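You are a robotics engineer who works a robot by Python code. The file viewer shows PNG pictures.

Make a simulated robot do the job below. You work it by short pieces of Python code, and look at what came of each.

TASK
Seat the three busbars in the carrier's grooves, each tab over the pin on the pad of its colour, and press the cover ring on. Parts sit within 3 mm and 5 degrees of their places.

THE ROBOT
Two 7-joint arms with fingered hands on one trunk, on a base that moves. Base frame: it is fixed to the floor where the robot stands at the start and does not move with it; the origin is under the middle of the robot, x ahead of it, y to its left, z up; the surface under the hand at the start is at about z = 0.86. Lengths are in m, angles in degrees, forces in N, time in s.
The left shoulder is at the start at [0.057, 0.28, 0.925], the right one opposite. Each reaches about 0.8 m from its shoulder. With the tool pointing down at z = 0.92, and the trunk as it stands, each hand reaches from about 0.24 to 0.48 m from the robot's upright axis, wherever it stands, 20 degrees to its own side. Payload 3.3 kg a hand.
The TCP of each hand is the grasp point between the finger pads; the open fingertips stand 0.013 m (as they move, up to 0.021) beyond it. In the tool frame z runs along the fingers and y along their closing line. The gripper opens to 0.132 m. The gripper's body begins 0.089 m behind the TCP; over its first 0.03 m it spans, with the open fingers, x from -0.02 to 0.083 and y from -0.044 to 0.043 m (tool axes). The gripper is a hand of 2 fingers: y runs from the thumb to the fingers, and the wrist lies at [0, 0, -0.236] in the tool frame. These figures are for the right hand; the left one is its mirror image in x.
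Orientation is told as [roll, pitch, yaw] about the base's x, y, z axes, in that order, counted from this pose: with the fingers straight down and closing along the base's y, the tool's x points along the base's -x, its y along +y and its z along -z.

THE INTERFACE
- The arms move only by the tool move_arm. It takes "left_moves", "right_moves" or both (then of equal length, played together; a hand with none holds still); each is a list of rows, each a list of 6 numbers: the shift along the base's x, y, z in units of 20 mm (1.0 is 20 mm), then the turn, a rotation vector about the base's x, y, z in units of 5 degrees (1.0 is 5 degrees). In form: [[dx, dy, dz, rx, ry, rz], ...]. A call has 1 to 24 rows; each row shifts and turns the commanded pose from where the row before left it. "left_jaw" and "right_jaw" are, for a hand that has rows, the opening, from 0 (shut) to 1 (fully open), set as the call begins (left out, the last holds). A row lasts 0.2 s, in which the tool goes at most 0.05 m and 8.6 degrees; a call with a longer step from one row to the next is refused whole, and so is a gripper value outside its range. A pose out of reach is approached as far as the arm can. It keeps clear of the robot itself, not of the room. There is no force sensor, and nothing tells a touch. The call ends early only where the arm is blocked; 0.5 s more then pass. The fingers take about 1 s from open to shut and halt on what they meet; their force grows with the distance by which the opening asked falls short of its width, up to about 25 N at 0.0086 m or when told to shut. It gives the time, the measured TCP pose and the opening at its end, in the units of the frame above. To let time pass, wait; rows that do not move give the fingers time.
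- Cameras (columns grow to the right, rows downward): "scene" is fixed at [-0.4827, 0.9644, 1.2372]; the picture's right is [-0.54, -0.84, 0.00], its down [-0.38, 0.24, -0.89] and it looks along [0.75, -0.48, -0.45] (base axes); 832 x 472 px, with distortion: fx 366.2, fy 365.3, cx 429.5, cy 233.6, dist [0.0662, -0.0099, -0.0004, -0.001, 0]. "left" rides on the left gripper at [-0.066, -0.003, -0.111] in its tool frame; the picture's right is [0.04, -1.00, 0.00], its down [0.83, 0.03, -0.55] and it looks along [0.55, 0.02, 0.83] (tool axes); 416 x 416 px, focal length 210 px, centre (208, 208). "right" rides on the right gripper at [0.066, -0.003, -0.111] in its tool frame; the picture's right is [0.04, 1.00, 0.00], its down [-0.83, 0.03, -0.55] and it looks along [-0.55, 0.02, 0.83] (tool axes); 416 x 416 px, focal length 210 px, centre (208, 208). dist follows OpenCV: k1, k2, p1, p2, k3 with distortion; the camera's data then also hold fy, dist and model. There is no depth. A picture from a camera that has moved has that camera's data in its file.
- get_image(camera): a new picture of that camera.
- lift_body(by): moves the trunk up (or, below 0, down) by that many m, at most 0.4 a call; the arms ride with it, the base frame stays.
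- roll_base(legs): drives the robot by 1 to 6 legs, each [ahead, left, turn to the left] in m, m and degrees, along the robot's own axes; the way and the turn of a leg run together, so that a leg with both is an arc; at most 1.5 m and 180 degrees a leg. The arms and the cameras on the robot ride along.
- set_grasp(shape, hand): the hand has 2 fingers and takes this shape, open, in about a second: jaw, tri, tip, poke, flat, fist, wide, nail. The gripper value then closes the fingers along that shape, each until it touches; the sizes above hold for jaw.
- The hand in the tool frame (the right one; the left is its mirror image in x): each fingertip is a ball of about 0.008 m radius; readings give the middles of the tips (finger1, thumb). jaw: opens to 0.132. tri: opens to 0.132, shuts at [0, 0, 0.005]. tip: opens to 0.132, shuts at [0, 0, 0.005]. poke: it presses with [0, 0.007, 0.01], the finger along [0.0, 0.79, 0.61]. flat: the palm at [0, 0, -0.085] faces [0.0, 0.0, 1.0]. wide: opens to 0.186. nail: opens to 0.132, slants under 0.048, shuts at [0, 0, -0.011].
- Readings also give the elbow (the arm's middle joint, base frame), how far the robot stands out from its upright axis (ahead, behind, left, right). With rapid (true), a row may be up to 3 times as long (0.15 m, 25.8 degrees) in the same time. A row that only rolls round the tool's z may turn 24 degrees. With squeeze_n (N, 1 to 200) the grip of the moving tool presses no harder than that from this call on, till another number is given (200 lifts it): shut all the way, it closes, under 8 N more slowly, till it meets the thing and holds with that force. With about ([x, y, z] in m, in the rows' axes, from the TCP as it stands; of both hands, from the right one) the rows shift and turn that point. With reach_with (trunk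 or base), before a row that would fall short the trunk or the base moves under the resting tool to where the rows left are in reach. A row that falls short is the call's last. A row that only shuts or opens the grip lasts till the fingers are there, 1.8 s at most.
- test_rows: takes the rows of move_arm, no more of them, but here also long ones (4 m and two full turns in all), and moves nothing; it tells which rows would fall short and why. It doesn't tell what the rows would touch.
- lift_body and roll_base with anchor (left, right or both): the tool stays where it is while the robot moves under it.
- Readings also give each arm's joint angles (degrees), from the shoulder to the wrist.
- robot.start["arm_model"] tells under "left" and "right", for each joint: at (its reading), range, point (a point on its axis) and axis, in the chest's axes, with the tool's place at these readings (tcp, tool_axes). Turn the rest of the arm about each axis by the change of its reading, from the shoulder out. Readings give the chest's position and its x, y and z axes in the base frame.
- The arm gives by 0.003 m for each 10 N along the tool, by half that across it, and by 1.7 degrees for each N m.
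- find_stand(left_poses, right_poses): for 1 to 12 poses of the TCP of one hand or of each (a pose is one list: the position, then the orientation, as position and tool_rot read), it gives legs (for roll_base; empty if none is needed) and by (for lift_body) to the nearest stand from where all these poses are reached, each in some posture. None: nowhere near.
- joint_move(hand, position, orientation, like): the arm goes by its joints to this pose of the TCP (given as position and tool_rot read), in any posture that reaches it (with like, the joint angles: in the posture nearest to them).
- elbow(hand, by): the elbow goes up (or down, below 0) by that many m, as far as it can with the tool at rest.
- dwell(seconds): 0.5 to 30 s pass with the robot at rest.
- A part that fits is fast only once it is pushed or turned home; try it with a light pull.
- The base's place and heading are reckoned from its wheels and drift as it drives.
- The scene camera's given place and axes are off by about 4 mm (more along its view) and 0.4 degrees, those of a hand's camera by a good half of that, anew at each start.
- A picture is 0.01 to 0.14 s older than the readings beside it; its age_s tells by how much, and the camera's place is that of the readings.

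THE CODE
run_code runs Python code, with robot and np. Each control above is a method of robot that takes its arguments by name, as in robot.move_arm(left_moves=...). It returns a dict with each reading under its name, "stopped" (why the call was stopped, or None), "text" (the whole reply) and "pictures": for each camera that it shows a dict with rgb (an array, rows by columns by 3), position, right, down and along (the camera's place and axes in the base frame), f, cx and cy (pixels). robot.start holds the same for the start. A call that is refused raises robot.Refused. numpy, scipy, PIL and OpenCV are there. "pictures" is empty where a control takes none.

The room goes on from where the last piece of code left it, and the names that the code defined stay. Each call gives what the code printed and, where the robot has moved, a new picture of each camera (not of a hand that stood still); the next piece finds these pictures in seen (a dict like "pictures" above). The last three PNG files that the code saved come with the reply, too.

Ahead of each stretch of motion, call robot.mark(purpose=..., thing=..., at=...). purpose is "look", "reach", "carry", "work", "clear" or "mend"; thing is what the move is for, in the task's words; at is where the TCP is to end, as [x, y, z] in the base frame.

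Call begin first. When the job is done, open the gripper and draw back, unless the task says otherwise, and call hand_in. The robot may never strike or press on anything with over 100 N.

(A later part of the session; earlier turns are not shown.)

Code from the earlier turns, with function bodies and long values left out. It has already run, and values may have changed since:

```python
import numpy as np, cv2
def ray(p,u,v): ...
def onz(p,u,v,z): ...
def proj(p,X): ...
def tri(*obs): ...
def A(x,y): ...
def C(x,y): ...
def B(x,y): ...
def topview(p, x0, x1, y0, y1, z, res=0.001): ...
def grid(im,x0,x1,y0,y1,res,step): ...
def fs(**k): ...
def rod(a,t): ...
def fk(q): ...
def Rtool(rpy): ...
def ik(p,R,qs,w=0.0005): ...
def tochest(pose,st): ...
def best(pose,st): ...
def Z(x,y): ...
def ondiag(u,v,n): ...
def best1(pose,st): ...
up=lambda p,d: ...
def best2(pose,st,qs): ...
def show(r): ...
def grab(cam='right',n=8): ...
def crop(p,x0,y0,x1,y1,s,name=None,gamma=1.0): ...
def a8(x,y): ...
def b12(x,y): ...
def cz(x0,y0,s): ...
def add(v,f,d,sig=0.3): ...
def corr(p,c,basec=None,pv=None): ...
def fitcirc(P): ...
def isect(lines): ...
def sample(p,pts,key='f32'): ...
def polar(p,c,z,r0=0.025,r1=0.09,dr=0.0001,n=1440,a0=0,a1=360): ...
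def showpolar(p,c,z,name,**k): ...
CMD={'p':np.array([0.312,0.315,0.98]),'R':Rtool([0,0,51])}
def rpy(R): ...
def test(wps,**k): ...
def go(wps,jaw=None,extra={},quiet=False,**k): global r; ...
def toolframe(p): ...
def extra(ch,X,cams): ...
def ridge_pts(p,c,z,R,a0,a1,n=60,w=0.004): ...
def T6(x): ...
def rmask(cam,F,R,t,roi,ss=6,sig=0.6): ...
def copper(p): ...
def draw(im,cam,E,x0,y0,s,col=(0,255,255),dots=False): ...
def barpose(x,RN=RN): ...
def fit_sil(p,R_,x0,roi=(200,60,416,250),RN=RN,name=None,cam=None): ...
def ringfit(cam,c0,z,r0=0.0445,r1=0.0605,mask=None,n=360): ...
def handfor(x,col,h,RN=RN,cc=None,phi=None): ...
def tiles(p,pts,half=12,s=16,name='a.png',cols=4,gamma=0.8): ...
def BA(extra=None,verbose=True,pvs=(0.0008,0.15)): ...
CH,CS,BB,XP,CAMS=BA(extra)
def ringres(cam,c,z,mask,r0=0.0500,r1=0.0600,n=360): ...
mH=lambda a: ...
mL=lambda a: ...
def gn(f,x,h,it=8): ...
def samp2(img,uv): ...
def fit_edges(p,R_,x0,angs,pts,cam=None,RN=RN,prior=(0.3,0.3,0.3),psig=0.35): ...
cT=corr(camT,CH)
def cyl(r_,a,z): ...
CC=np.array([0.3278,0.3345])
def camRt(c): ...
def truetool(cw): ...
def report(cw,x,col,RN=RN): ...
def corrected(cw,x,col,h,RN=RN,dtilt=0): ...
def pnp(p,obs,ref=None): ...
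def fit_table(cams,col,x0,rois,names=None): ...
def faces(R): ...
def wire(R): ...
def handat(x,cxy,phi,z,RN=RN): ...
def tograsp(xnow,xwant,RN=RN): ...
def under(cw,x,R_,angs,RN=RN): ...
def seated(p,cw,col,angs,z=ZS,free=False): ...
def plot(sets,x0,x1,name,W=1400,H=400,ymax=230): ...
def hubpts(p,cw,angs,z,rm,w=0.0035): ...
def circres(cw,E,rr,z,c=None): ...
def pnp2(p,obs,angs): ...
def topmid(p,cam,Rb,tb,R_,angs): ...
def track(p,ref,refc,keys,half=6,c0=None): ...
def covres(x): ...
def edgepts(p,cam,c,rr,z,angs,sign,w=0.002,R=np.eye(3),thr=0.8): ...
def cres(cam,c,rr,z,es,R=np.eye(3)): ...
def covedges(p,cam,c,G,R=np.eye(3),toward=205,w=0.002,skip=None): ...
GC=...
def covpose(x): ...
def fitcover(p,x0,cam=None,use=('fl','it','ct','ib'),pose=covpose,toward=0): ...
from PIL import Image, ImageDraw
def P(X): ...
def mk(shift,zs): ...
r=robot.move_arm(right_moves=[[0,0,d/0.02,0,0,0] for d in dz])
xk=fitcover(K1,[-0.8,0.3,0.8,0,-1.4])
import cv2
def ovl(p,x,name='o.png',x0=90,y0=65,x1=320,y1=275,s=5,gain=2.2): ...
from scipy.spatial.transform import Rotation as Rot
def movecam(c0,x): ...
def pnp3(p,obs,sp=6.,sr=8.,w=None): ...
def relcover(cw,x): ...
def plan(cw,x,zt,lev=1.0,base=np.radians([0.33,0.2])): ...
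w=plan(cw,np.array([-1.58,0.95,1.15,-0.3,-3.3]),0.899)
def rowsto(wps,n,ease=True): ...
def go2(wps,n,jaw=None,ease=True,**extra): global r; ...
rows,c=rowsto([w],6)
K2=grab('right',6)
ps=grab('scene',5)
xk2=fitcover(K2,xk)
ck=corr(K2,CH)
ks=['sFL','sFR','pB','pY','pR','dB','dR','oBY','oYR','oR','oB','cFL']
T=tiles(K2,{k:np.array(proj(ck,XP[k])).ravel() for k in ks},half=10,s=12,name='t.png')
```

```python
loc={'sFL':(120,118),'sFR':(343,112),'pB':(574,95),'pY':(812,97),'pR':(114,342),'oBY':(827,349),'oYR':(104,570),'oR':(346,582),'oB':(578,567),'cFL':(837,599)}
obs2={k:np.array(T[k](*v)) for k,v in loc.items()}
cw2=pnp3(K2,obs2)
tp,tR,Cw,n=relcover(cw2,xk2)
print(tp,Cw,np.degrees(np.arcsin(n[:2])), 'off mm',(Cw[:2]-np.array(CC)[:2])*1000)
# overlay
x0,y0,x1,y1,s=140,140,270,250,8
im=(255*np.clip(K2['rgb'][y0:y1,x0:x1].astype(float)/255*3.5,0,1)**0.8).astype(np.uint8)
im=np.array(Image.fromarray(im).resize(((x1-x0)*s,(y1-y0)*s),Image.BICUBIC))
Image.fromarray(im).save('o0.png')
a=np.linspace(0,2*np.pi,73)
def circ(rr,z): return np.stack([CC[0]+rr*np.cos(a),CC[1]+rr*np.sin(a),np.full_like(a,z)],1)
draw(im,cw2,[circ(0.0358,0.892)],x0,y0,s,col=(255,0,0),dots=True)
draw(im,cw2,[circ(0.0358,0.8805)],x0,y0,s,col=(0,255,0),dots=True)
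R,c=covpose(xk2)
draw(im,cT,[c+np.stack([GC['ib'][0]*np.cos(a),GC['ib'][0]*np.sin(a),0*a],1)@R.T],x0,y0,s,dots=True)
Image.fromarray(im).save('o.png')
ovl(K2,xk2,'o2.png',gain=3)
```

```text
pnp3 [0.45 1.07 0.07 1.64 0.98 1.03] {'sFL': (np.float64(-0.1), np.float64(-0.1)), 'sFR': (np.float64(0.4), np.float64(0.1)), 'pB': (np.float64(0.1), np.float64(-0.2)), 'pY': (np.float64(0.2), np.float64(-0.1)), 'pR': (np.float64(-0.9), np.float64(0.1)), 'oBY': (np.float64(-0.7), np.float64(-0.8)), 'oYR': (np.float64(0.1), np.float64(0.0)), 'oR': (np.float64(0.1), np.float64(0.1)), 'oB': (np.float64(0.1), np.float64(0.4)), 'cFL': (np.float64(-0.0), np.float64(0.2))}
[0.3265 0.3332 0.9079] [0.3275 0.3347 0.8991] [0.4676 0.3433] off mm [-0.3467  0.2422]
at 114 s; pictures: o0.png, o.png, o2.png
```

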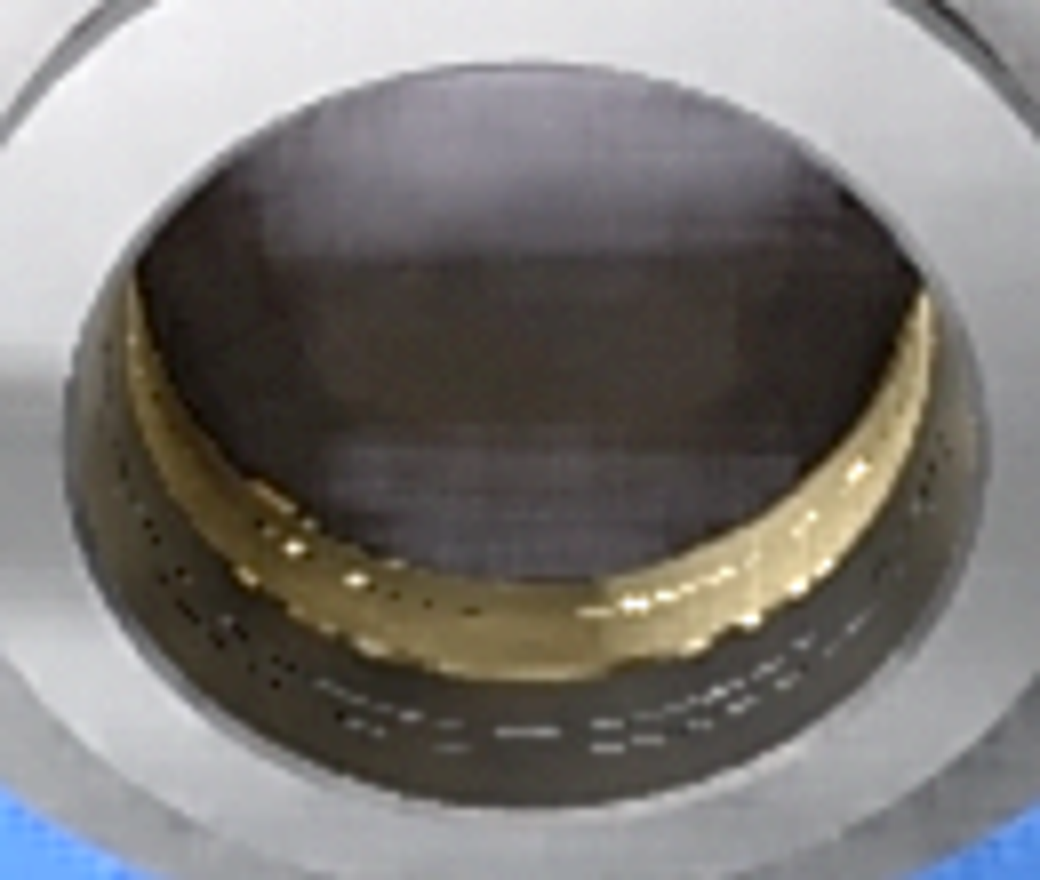

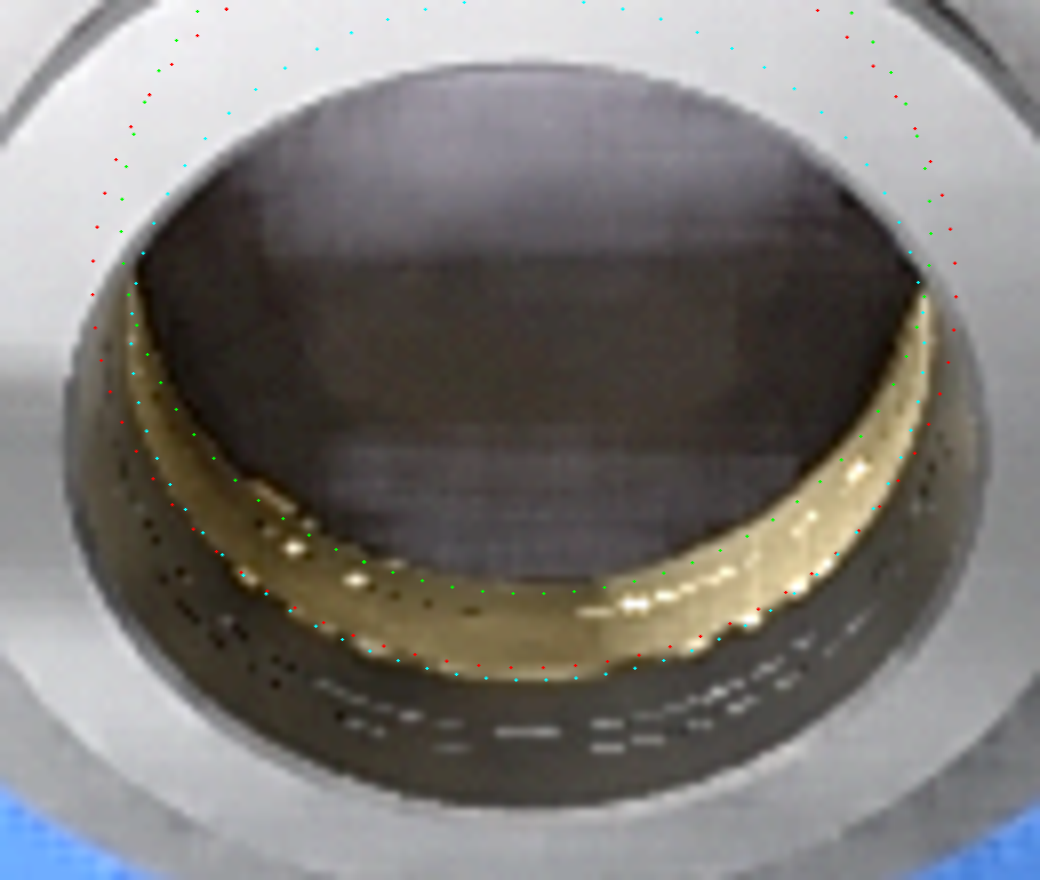

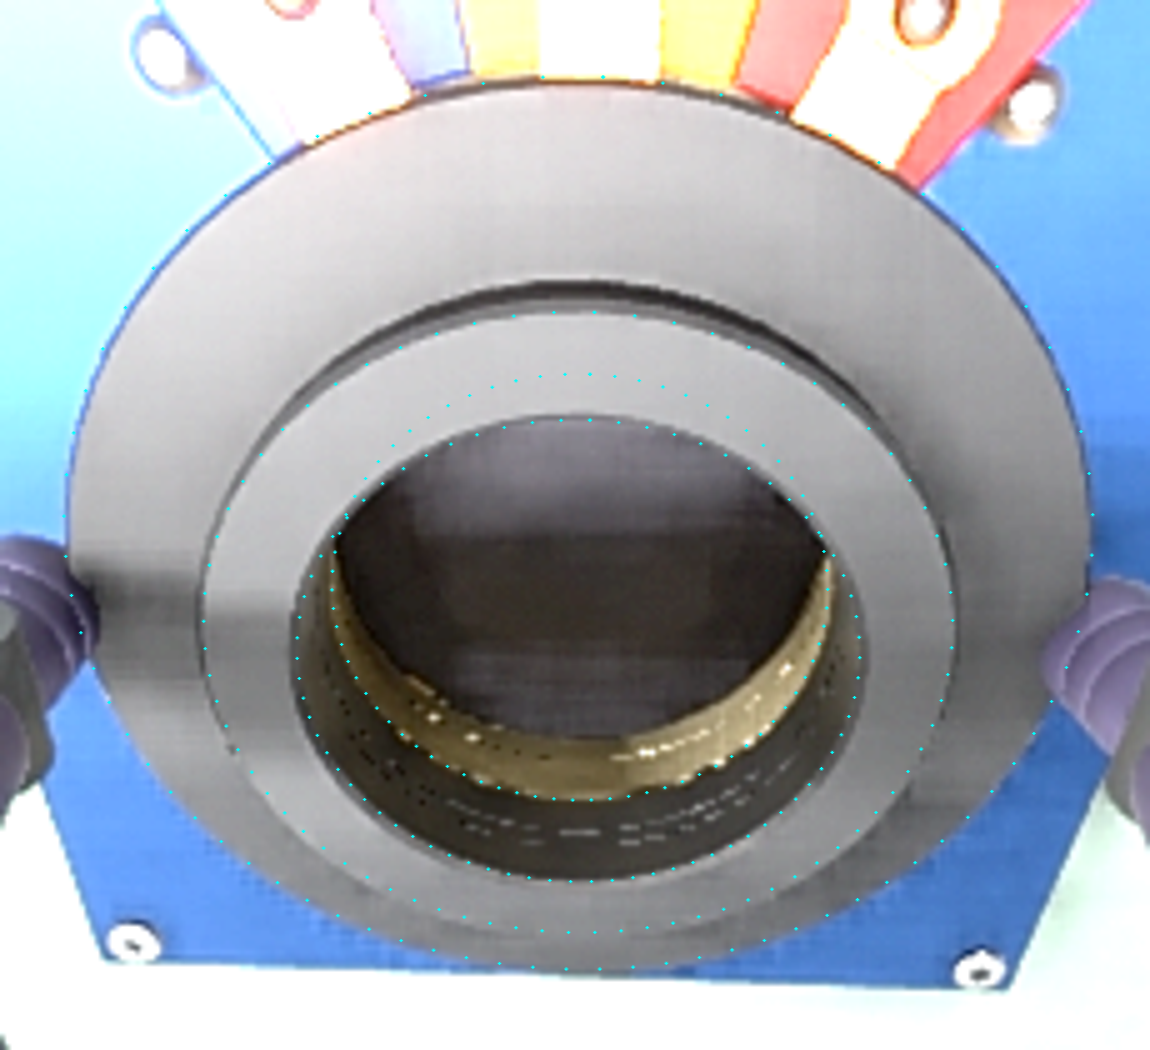

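```python
e=list(w[3:]); p0=CMD['p'].copy()
w1=list(p0+np.array([0.0004,-0.0002,-0.004]))+e
w2=list(p0+np.array([0.0004,-0.0002,-0.0115]))+e
go2([w1,w2],7)
K3=grab('right',6); ps=grab('scene',5)
xk3=fitcover(K3,xk2)
ck=corr(K3,CH)
ks=['sFL','sFR','pB','pY','pR','dB','dR','oBY','oYR','oR','oB','cFL']
T=tiles(K3,{k:np.array(proj(ck,XP[k])).ravel() for k in ks},half=10,s=12,name='t.png')
ovl(K3,xk3,'o2.png',gain=3)
crop(ps,415,150,505,210,12,'s.png',0.8)
```

```text
t 115.4 stopped None pos [0.3252, 0.3321, 0.8962] rot [-0.3, -3.2, 25.2] err [-1.9 -0.1 -0. ] w 0.1155 tips [[0.0006, 0.065, 0.0063], [-0.0006, -0.0661, 0.0054]] q [-22.5, 77.8, -84.6, 111.6, 22.4, -34.3, 49.1] chest [-0.1195, 0.3992, 1.4511]
{'fl': 48, 'it': 53, 'ct': 23, 'ib': 24} rms 0.67 x [-1.44  1.03  1.2  -0.16 -2.5 ]
at 115 s; pictures: scene, right, t.png, o2.png, s.png
```

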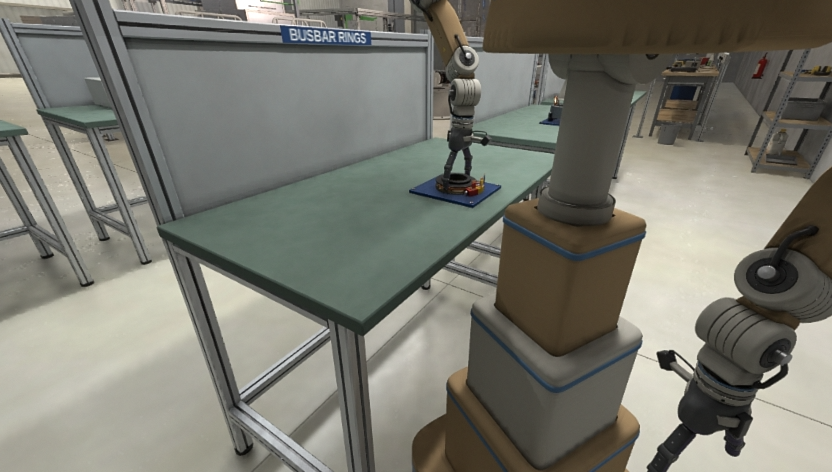

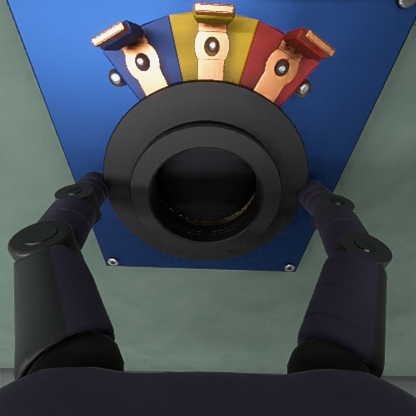

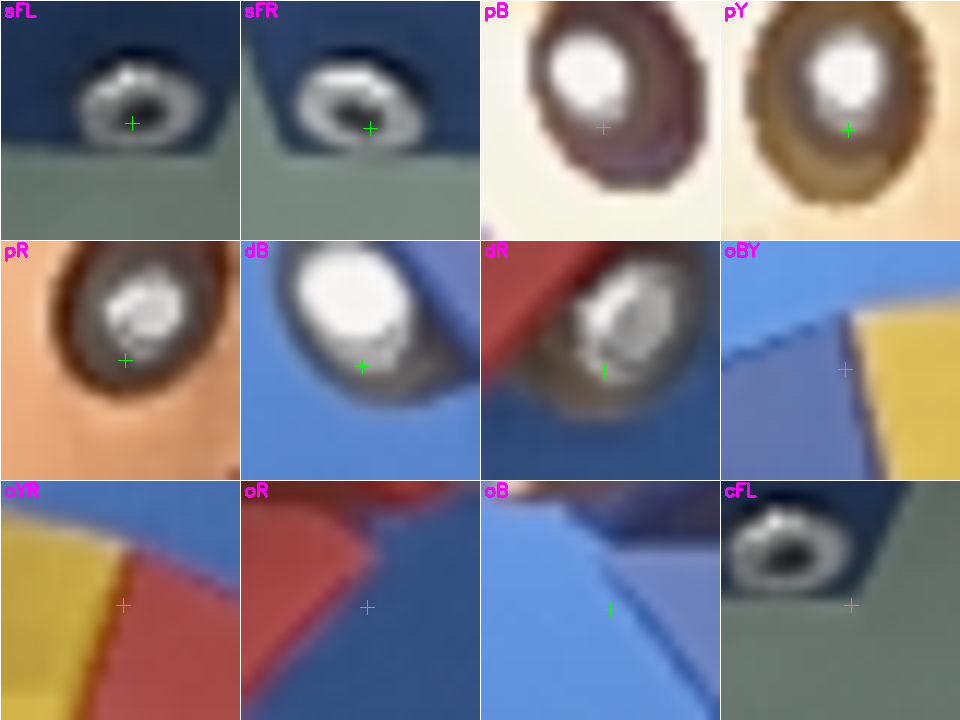

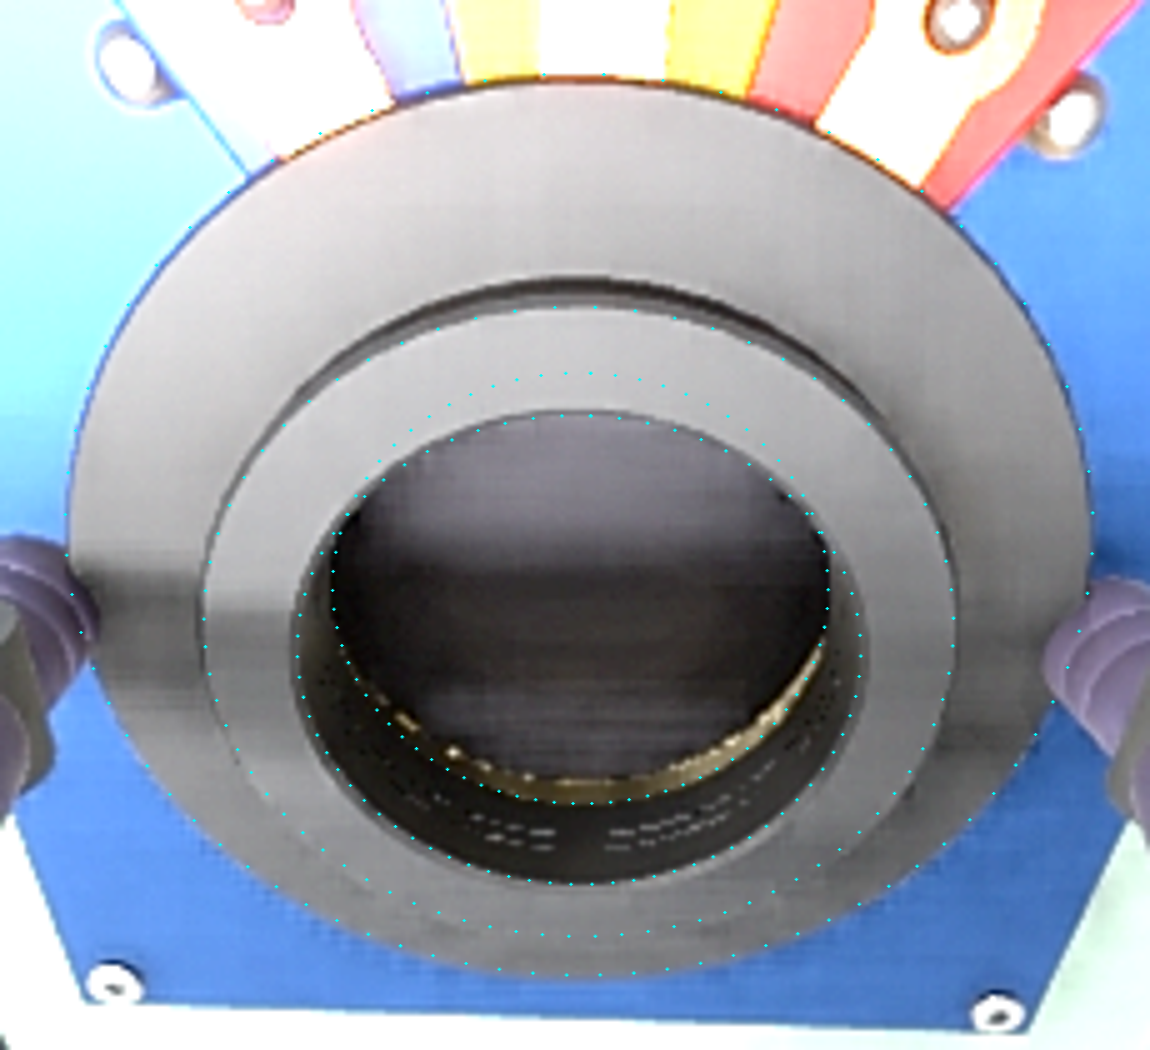

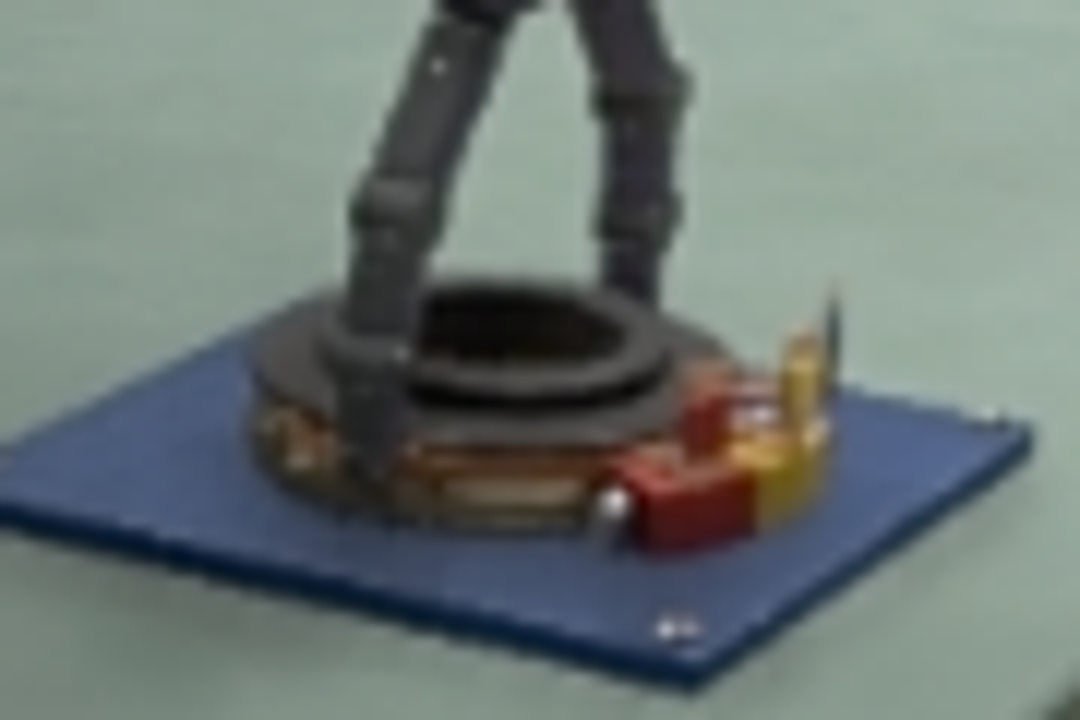

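```python
loc={'sFL':(141,116),'sFR':(358,116),'pB':(589,73),'pY':(848,76),'pR':(146,310),'oBY':(850,313),'oYR':(134,547),'oR':(380,551),'oB':(597,552),'cFL':(858,599)}
obs3={k:np.array(T[k](*v)) for k,v in loc.items()}
cw3=pnp3(K3,obs3)
tp,tR,Cw,n=relcover(cw3,xk3)
print(tp,Cw,np.degrees(np.arcsin(n[:2])), 'off mm',(Cw[:2]-np.array(CC)[:2])*1000)
```

```text
pnp3 [ 1.56  0.84 -0.09 -1.67  1.27  0.74] {'sFL': (np.float64(-0.3), np.float64(0.0)), 'sFR': (np.float64(0.4), np.float64(0.2)), 'pB': (np.float64(0.6), np.float64(0.1)), 'pY': (np.float64(0.2), np.float64(-0.2)), 'pR': (np.float64(-0.8), np.float64(0.0)), 'oBY': (np.float64(-0.7), np.float64(-0.6)), 'oYR': (np.float64(-0.1), np.float64(-0.2)), 'oR': (np.float64(0.3), np.float64(0.5)), 'oB': (np.float64(0.1), np.float64(0.2)), 'cFL': (np.float64(-0.1), np.float64(0.0))}
[0.3267 0.3331 0.8972] [0.3277 0.3347 0.8885] [-0.541   0.0287] off mm [-0.0727  0.1833]
at 115 s; pictures: none, as the robot has not moved
```

```python
p0=CMD['p'].copy()
robot.mark(purpose="work",thing="cover ring",at=[float(p0[0]),float(p0[1]),float(p0[2]-0.003)])
go2([list(p0+np.array([0,0,-0.005]))+e],5,squeeze_n=200)
K4=grab('right',6); ps=grab('scene',5)
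xk4=fitcover(K4,xk3)
def trk(p,ref,refobs,half=6,sr=10):
    out={}
    A=cv2.resize(ref['rgb'].astype(np.float32),None,fx=4,fy=4,interpolation=cv2.INTER_CUBIC)
    B=cv2.resize(p['rgb'].astype(np.float32),None,fx=4,fy=4,interpolation=cv2.INTER_CUBIC)
    pad=120; A=cv2.copyMakeBorder(A,pad,pad,pad,pad,cv2.BORDER_REPLICATE); B=cv2.copyMakeBorder(B,pad,pad,pad,pad,cv2.BORDER_REPLICATE)
    for k,uv in refobs.items():
        c=np.round((uv+0.5)*4-0.5).astype(int)+pad; h=half*4; H=h+sr*4
        t=A[c[1]-h:c[1]+h+1,c[0]-h:c[0]+h+1]; b=B[c[1]-H:c[1]+H+1,c[0]-H:c[0]+H+1]
        m=cv2.matchTemplate(b,t,cv2.TM_CCOEFF_NORMED); _,sc,_,l=cv2.minMaxLoc(m)
        d=(np.array(l)-sr*4)/4
        print(k,d,round(sc,2),end=' | ')
        if sc>0.8: out[k]=uv+d
    print(); return out
obs4=trk(K4,K3,obs3)
cw4=pnp3(K4,obs4)
tp,tR,Cw,n=relcover(cw4,xk4)
print(tp,Cw,np.degrees(np.arcsin(n[:2])), 'off mm',(Cw[:2]-np.array(CC)[:2])*1000, CMD['p'])
ovl(K4,xk4,'o2.png',gain=3)
crop(ps,415,150,505,210,12,'s.png',0.8)
```

```text
t 116.6 stopped None pos [0.3251, 0.3319, 0.8935] rot [-0.4, -3.1, 25.2] err [-2.  -0.3  2.3] w 0.1146 tips [[0.0004, 0.0645, 0.0061], [-0.0006, -0.0661, 0.0054]] q [-22.3, 77.4, -84.4, 111.0, 21.7, -34.3, 49.4] chest [-0.1209, 0.3994, 1.4502]
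{'fl': 44, 'it': 57, 'ct': 23, 'ib': 19} rms 0.75 x [-1.61  1.13 -0.32 -0.47 -3.8 ]
sFL [0.5 2.5] 0.93 | sFR [-0.5  2. ] 0.98 | pB [-1.25  1.  ] 0.99 | pY [0.   0.75] 0.99 | pR [1.25 1.25] 0.96 | oBY [-0.75  0.25] 1.0 | oYR [1.   0.25] 1.0 | oR [2.25 1.  ] 0.99 | oB [-2.25  0.75] 0.99 | cFL [0.75 2.5 ] 0.96 | 
pnp3 [-0.14  1.75 -0.68 -0.77  1.11  3.62] {'sFL': (np.float64(-0.1), np.float64(0.0)), 'sFR': (np.float64(0.1), np.float64(0.2)), 'pB': (np.float64(0.4), np.float64(0.1)), 'pY': (np.float64(0.1), np.float64(-0.2)), 'pR': (np.float64(-0.7), np.float64(0.0)), 'oBY': (np.float64(-0.9), np.float64(-0.8)), 'oYR': (np.float64(-0.1), np.float64(-0.2)), 'oR': (np.float64(0.3), np.float64(0.7)), 'oB': (np.float64(0.2), np.float64(0.3)), 'cFL': (np.float64(-0.1), np.float64(-0.0))}
[0.3265 0.3331 0.8947] [0.3273 0.3347 0.8875] [0.6516 0.4688] off mm [-0.482   0.2048] [0.3271 0.3322 0.8912]
at 117 s; pictures: scene, o2.png, s.png
```

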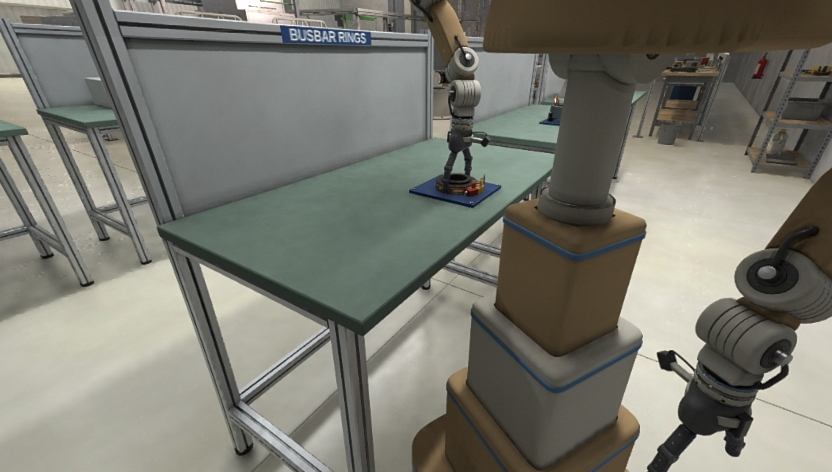

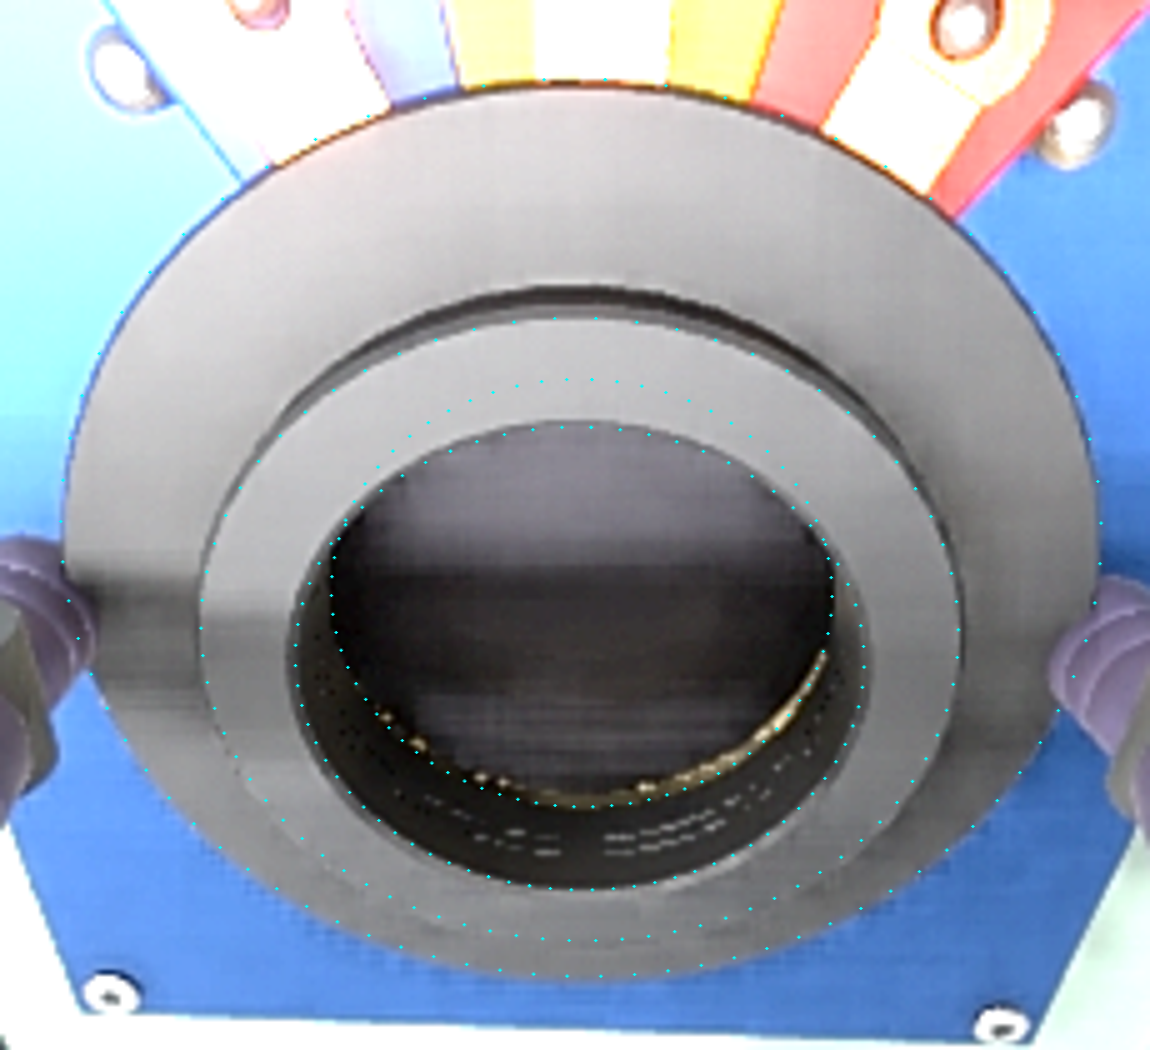

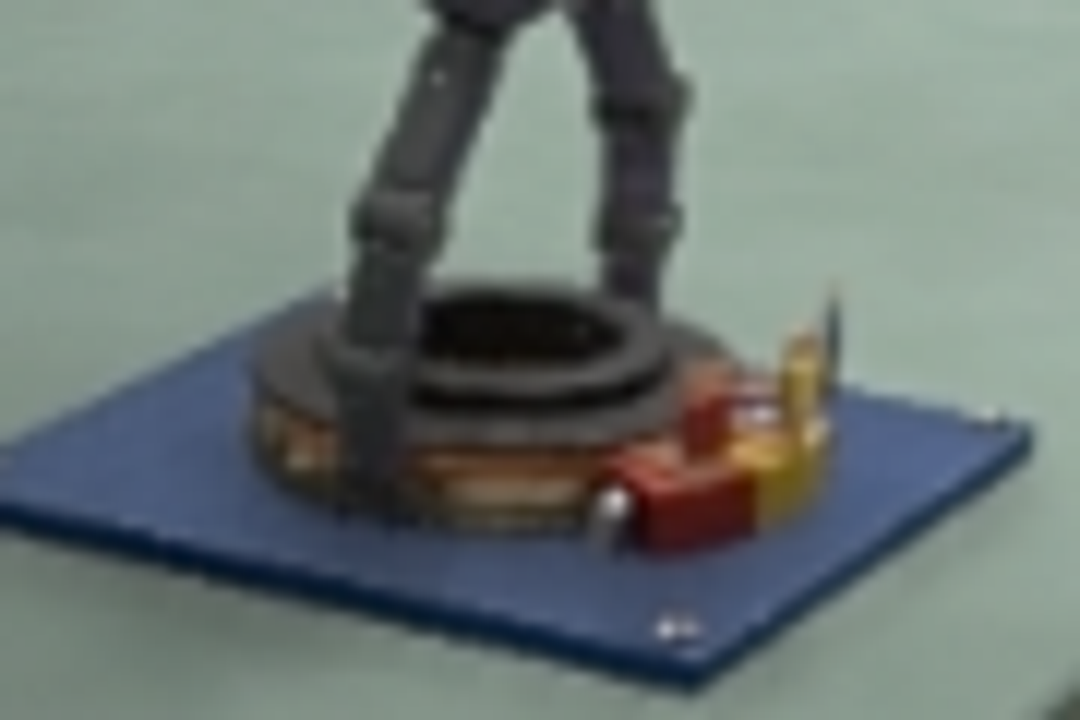

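```python
p0=CMD['p'].copy()
go2([[p0[0],p0[1],0.8980]+e],4)
K5=grab('right',6); ps=grab('scene',5)
xk5=fitcover(K5,xk3)
obs5=trk(K5,K3,obs3)
cw5=pnp3(K5,obs5)
tp,tR,Cw,n=relcover(cw5,xk5)
print(tp,Cw,np.degrees(np.arcsin(n[:2])), 'off mm',(Cw[:2]-np.array(CC)[:2])*1000, CMD['p'])
ovl(K5,xk5,'o2.png',gain=3)
crop(ps,415,150,505,210,12,'s.png',0.8)
```

```text
t 117.5 stopped None pos [0.3253, 0.3329, 0.8974] rot [-0.4, -3.0, 25.2] err [-1.8  0.7 -0.6] w 0.1145 tips [[0.0004, 0.0645, 0.0061], [-0.0006, -0.0661, 0.0054]] q [-22.5, 77.9, -84.5, 111.6, 22.3, -34.2, 49.1] chest [-0.1214, 0.3998, 1.4491]
{'fl': 49, 'it': 54, 'ct': 23, 'ib': 19} rms 0.82 x [-1.4   0.93  1.56 -0.25 -3.8 ]
sFL [-0.25  0.75] 0.93 | sFR [-0.25  0.75] 0.96 | pB [-0.75  0.5 ] 0.99 | pY [-0.5  0.5] 0.98 | pR [-0.5  0.5] 0.97 | oBY [-0.75  0.5 ] 0.99 | oYR [-0.5  0.5] 1.0 | oR [-0.25  0.5 ] 0.99 | oB [-0.75  0.5 ] 0.99 | cFL [-0.25  0.75] 0.94 | 
pnp3 [ 0.31  1.04 -1.24 -2.89  0.78  2.1 ] {'sFL': (np.float64(-0.2), np.float64(-0.0)), 'sFR': (np.float64(0.2), np.float64(0.2)), 'pB': (np.float64(0.7), np.float64(0.1)), 'pY': (np.float64(0.2), np.float64(-0.2)), 'pR': (np.float64(-0.7), np.float64(0.1)), 'oBY': (np.float64(-0.6), np.float64(-0.6)), 'oYR': (np.float64(-0.1), np.float64(-0.2)), 'oR': (np.float64(0.2), np.float64(0.6)), 'oB': (np.float64(0.1), np.float64(0.2)), 'cFL': (np.float64(0.0), np.float64(-0.0))}
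[0.3265 0.3333 0.8967] [0.3273 0.3347 0.8876] [0.7835 0.5463] off mm [-0.4838  0.1582] [0.3271 0.3322 0.898 ]
at 118 s; pictures: scene, o2.png, s.png
```

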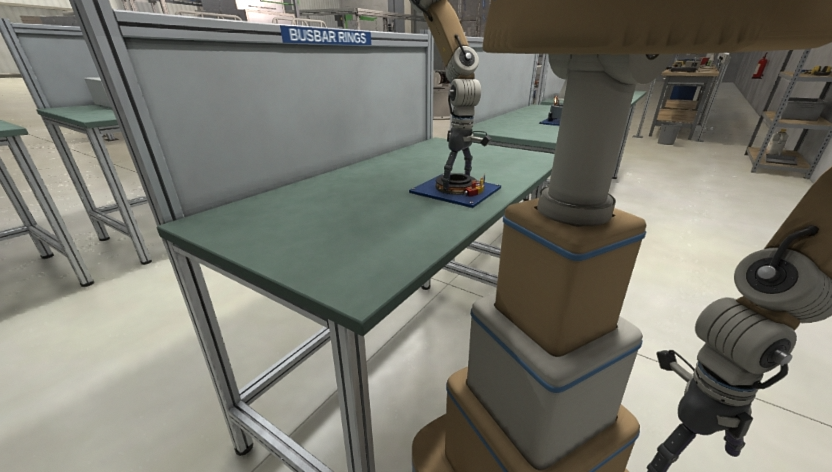

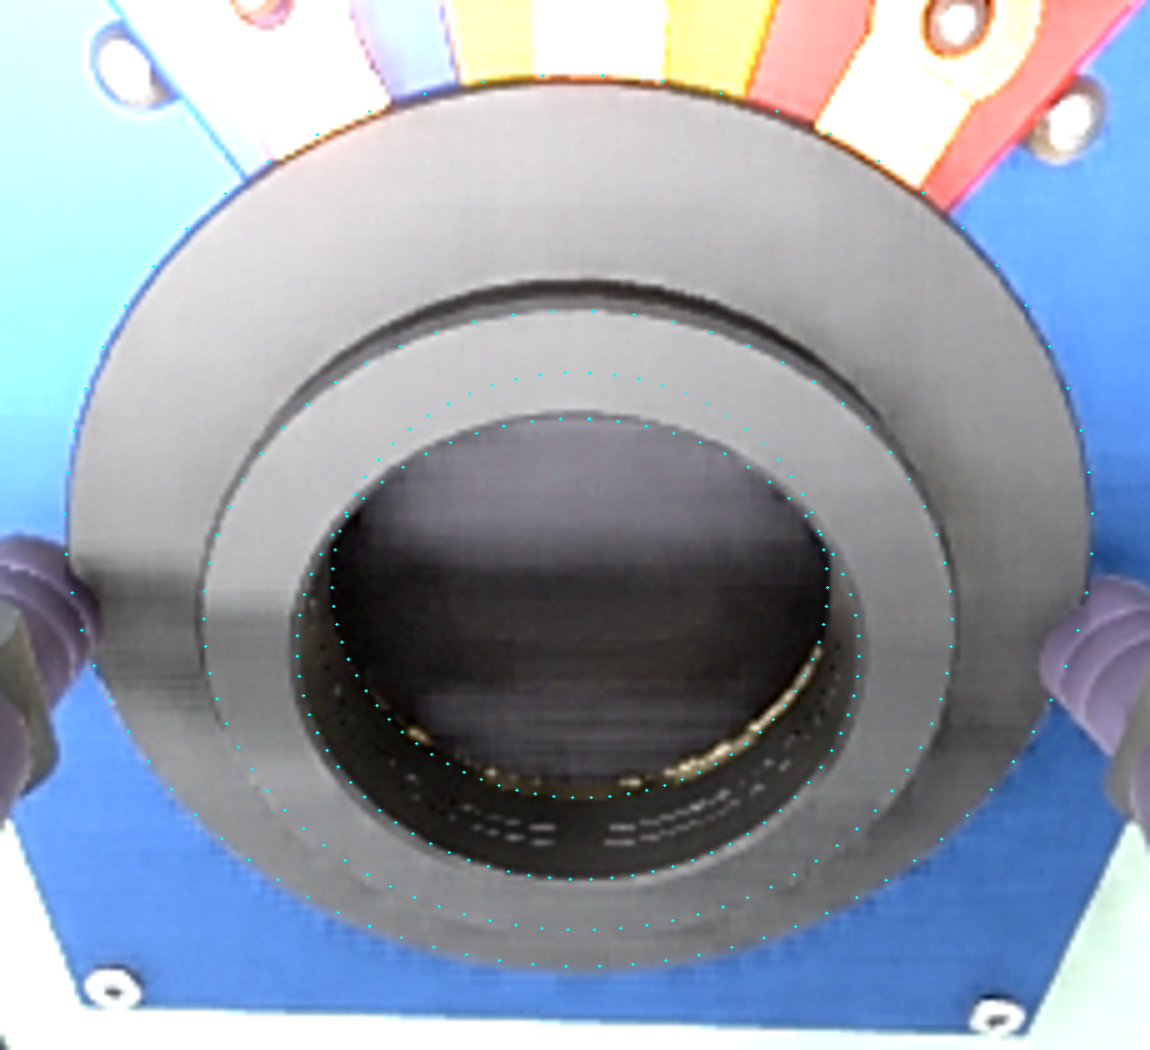

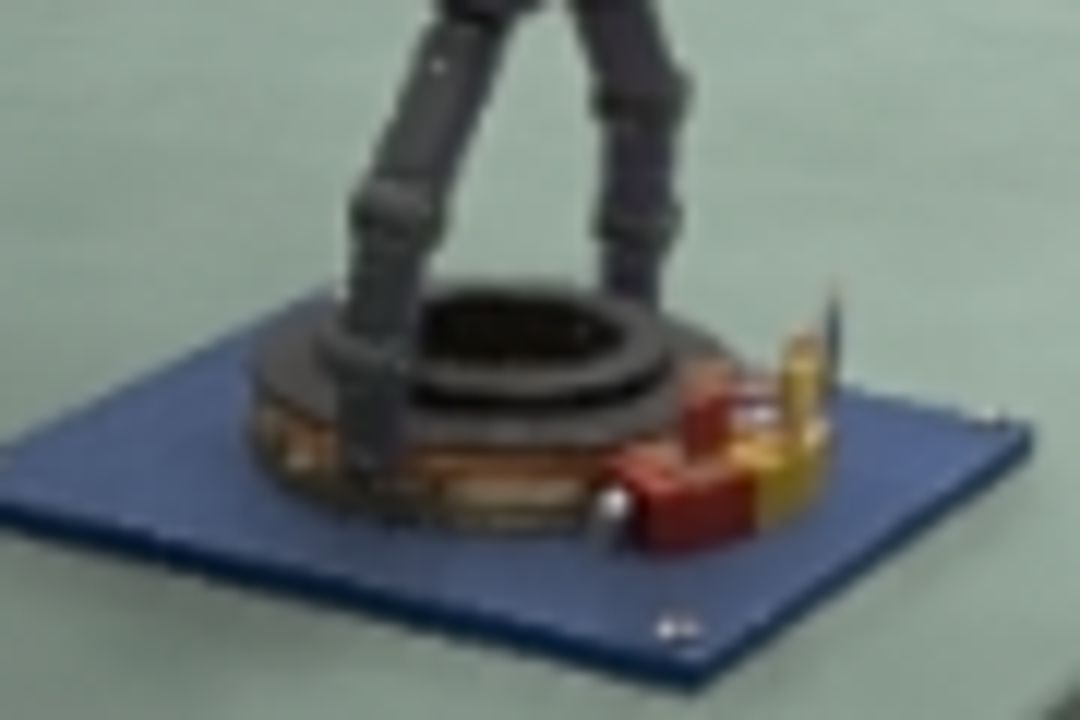

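```python
p0=CMD['p'].copy()
go2([[p0[0],p0[1],0.8995]+e],2)
K6=grab('right',6); ps=grab('scene',5)
xk6=fitcover(K6,xk5)
obs6=trk(K6,K3,obs3)
cw6=pnp3(K6,obs6)
tp,tR,Cw,n=relcover(cw6,xk6)
print(tp,Cw,np.degrees(np.arcsin(n[:2])), 'off mm',(Cw[:2]-np.array(CC)[:2])*1000, CMD['p'])
ovl(K6,xk6,'o2.png',gain=3)
```

```text
t 118.2 stopped None pos [0.3242, 0.3315, 0.8982] rot [-0.3, -3.0, 25.1] err [-2.9 -0.7 -1.3] w 0.1145 tips [[0.0004, 0.0645, 0.0061], [-0.0006, -0.0661, 0.0054]] q [-22.7, 78.2, -84.6, 112.1, 22.7, -34.3, 49.0] chest [-0.1215, 0.3997, 1.4492]
{'fl': 48, 'it': 55, 'ct': 23, 'ib': 22} rms 0.64 x [-1.34  0.89  1.79 -0.22 -2.39]
sFL [-0.75 -1.  ] 0.97 | sFR [ 0.5 -0.5] 0.94 | pB [0.   0.25] 0.99 | pY [-1.   0.5] 0.98 | pR [-1.5  0. ] 0.97 | oBY [-0.25  1.25] 1.0 | oYR [-1.75  1.  ] 1.0 | oR [-1.75 -0.25] 0.97 | oB [ 0.   -0.75] 0.98 | cFL [-0.75 -1.  ] 0.97 | 
pnp3 [ 1.16  2.05 -0.73 -1.14 -1.59  2.07] {'sFL': (np.float64(-0.2), np.float64(0.0)), 'sFR': (np.float64(0.1), np.float64(0.1)), 'pB': (np.float64(0.4), np.float64(0.1)), 'pY': (np.float64(0.2), np.float64(-0.3)), 'pR': (np.float64(-0.9), np.float64(0.1)), 'oBY': (np.float64(-1.0), np.float64(-1.1)), 'oYR': (np.float64(0.1), np.float64(-0.6)), 'oR': (np.float64(0.0), np.float64(0.8)), 'oB': (np.float64(0.2), np.float64(1.5)), 'cFL': (np.float64(0.0), np.float64(0.0))}
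[0.3265 0.3334 0.8982] [0.3275 0.3348 0.8889] [-0.5598 -0.1618] off mm [-0.3228  0.2764] [0.3271 0.3322 0.8995]
at 118 s; pictures: scene, o2.png
```

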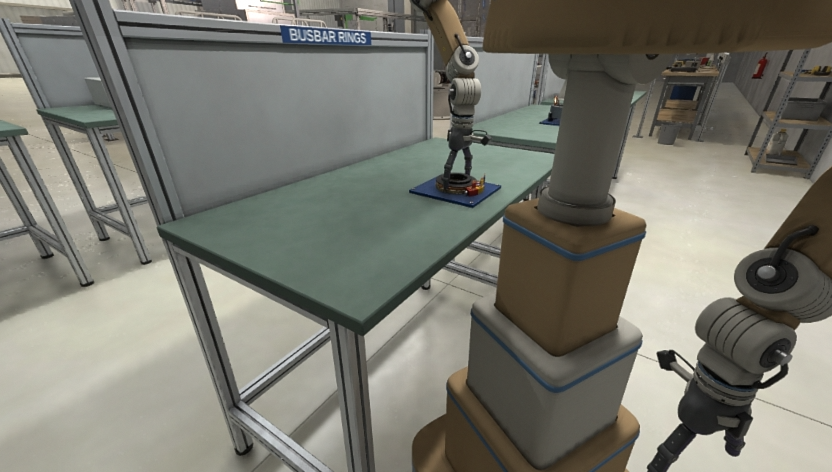

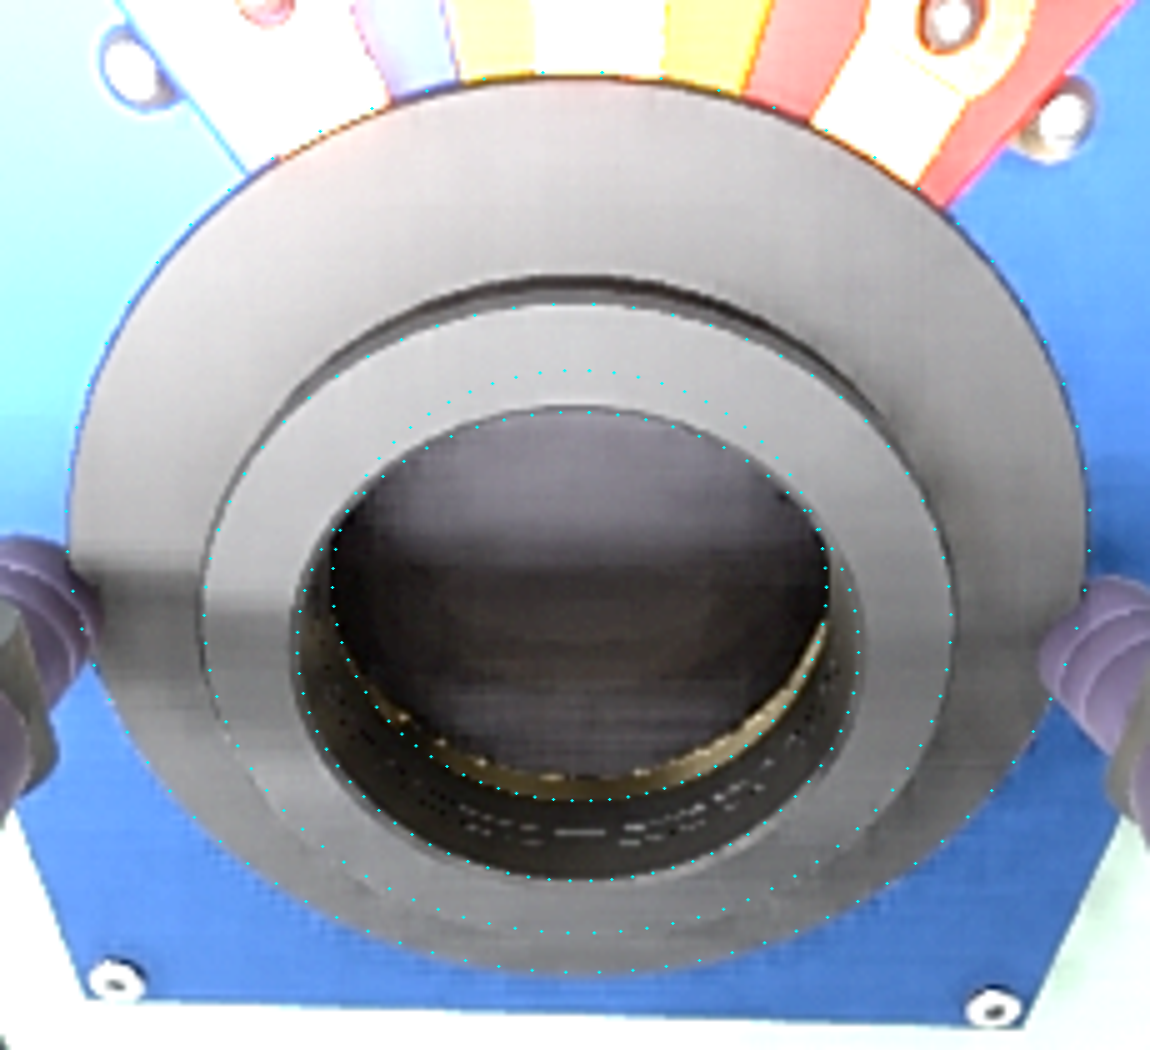

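```python
robot.mark(purpose="reach",thing="cover ring",at=[0.3283,0.3328,0.9045])
rows,c=rowsto([[0.3283,0.3328,0.912,0,0,25]],4)
r=robot.move_arm(right_moves=[[0.]*6]+rows,right_jaw=0.96); CMD.update(c)
print(r['right_position'],r['right_gripper_width'],r['right_fingertips'],r['stopped'])
rows,c=rowsto([[0.3283,0.3328,0.9055,0,0,25]],3)
r=robot.move_arm(right_moves=[[0.]*6]+rows,right_jaw=0.68); CMD.update(c)
print(r['right_position'],r['right_tool_rot'],r['right_gripper_width'],r['right_fingertips'],r['stopped'])
K7=grab('right',6); ps=grab('scene',5)
ck=corr(K7,CH)
ks=['sFL','sFR','pB','pY','pR','dB','dR','oBY','oYR','oR','oB','cFL']
T=tiles(K7,{k:np.array(proj(ck,XP[k])).ravel() for k in ks},half=10,s=12,name='t.png')
xk7=fitcover(K7,[0,1,9.5,0,0])
ovl(K7,xk7,'o2.png',gain=3)
crop(ps,415,150,505,210,12,'s.png',0.8)
```

```text
[0.3262, 0.3322, 0.9119] 0.1283 [[0.0, 0.0718, 0.005], [-0.0004, -0.0716, 0.0057]] None
[0.3268, 0.3318, 0.907] [0.2, -0.3, 25.2] 0.0904 [[0.0007, 0.0528, 0.0058], [0.0004, -0.0537, 0.0039]] None
{'fl': 45, 'it': 61, 'ct': 23, 'ib': 25} rms 0.59 x [-0.19  1.41 11.67  0.42 -1.01]
at 122 s; pictures: scene, right, t.png, o2.png, s.png
```

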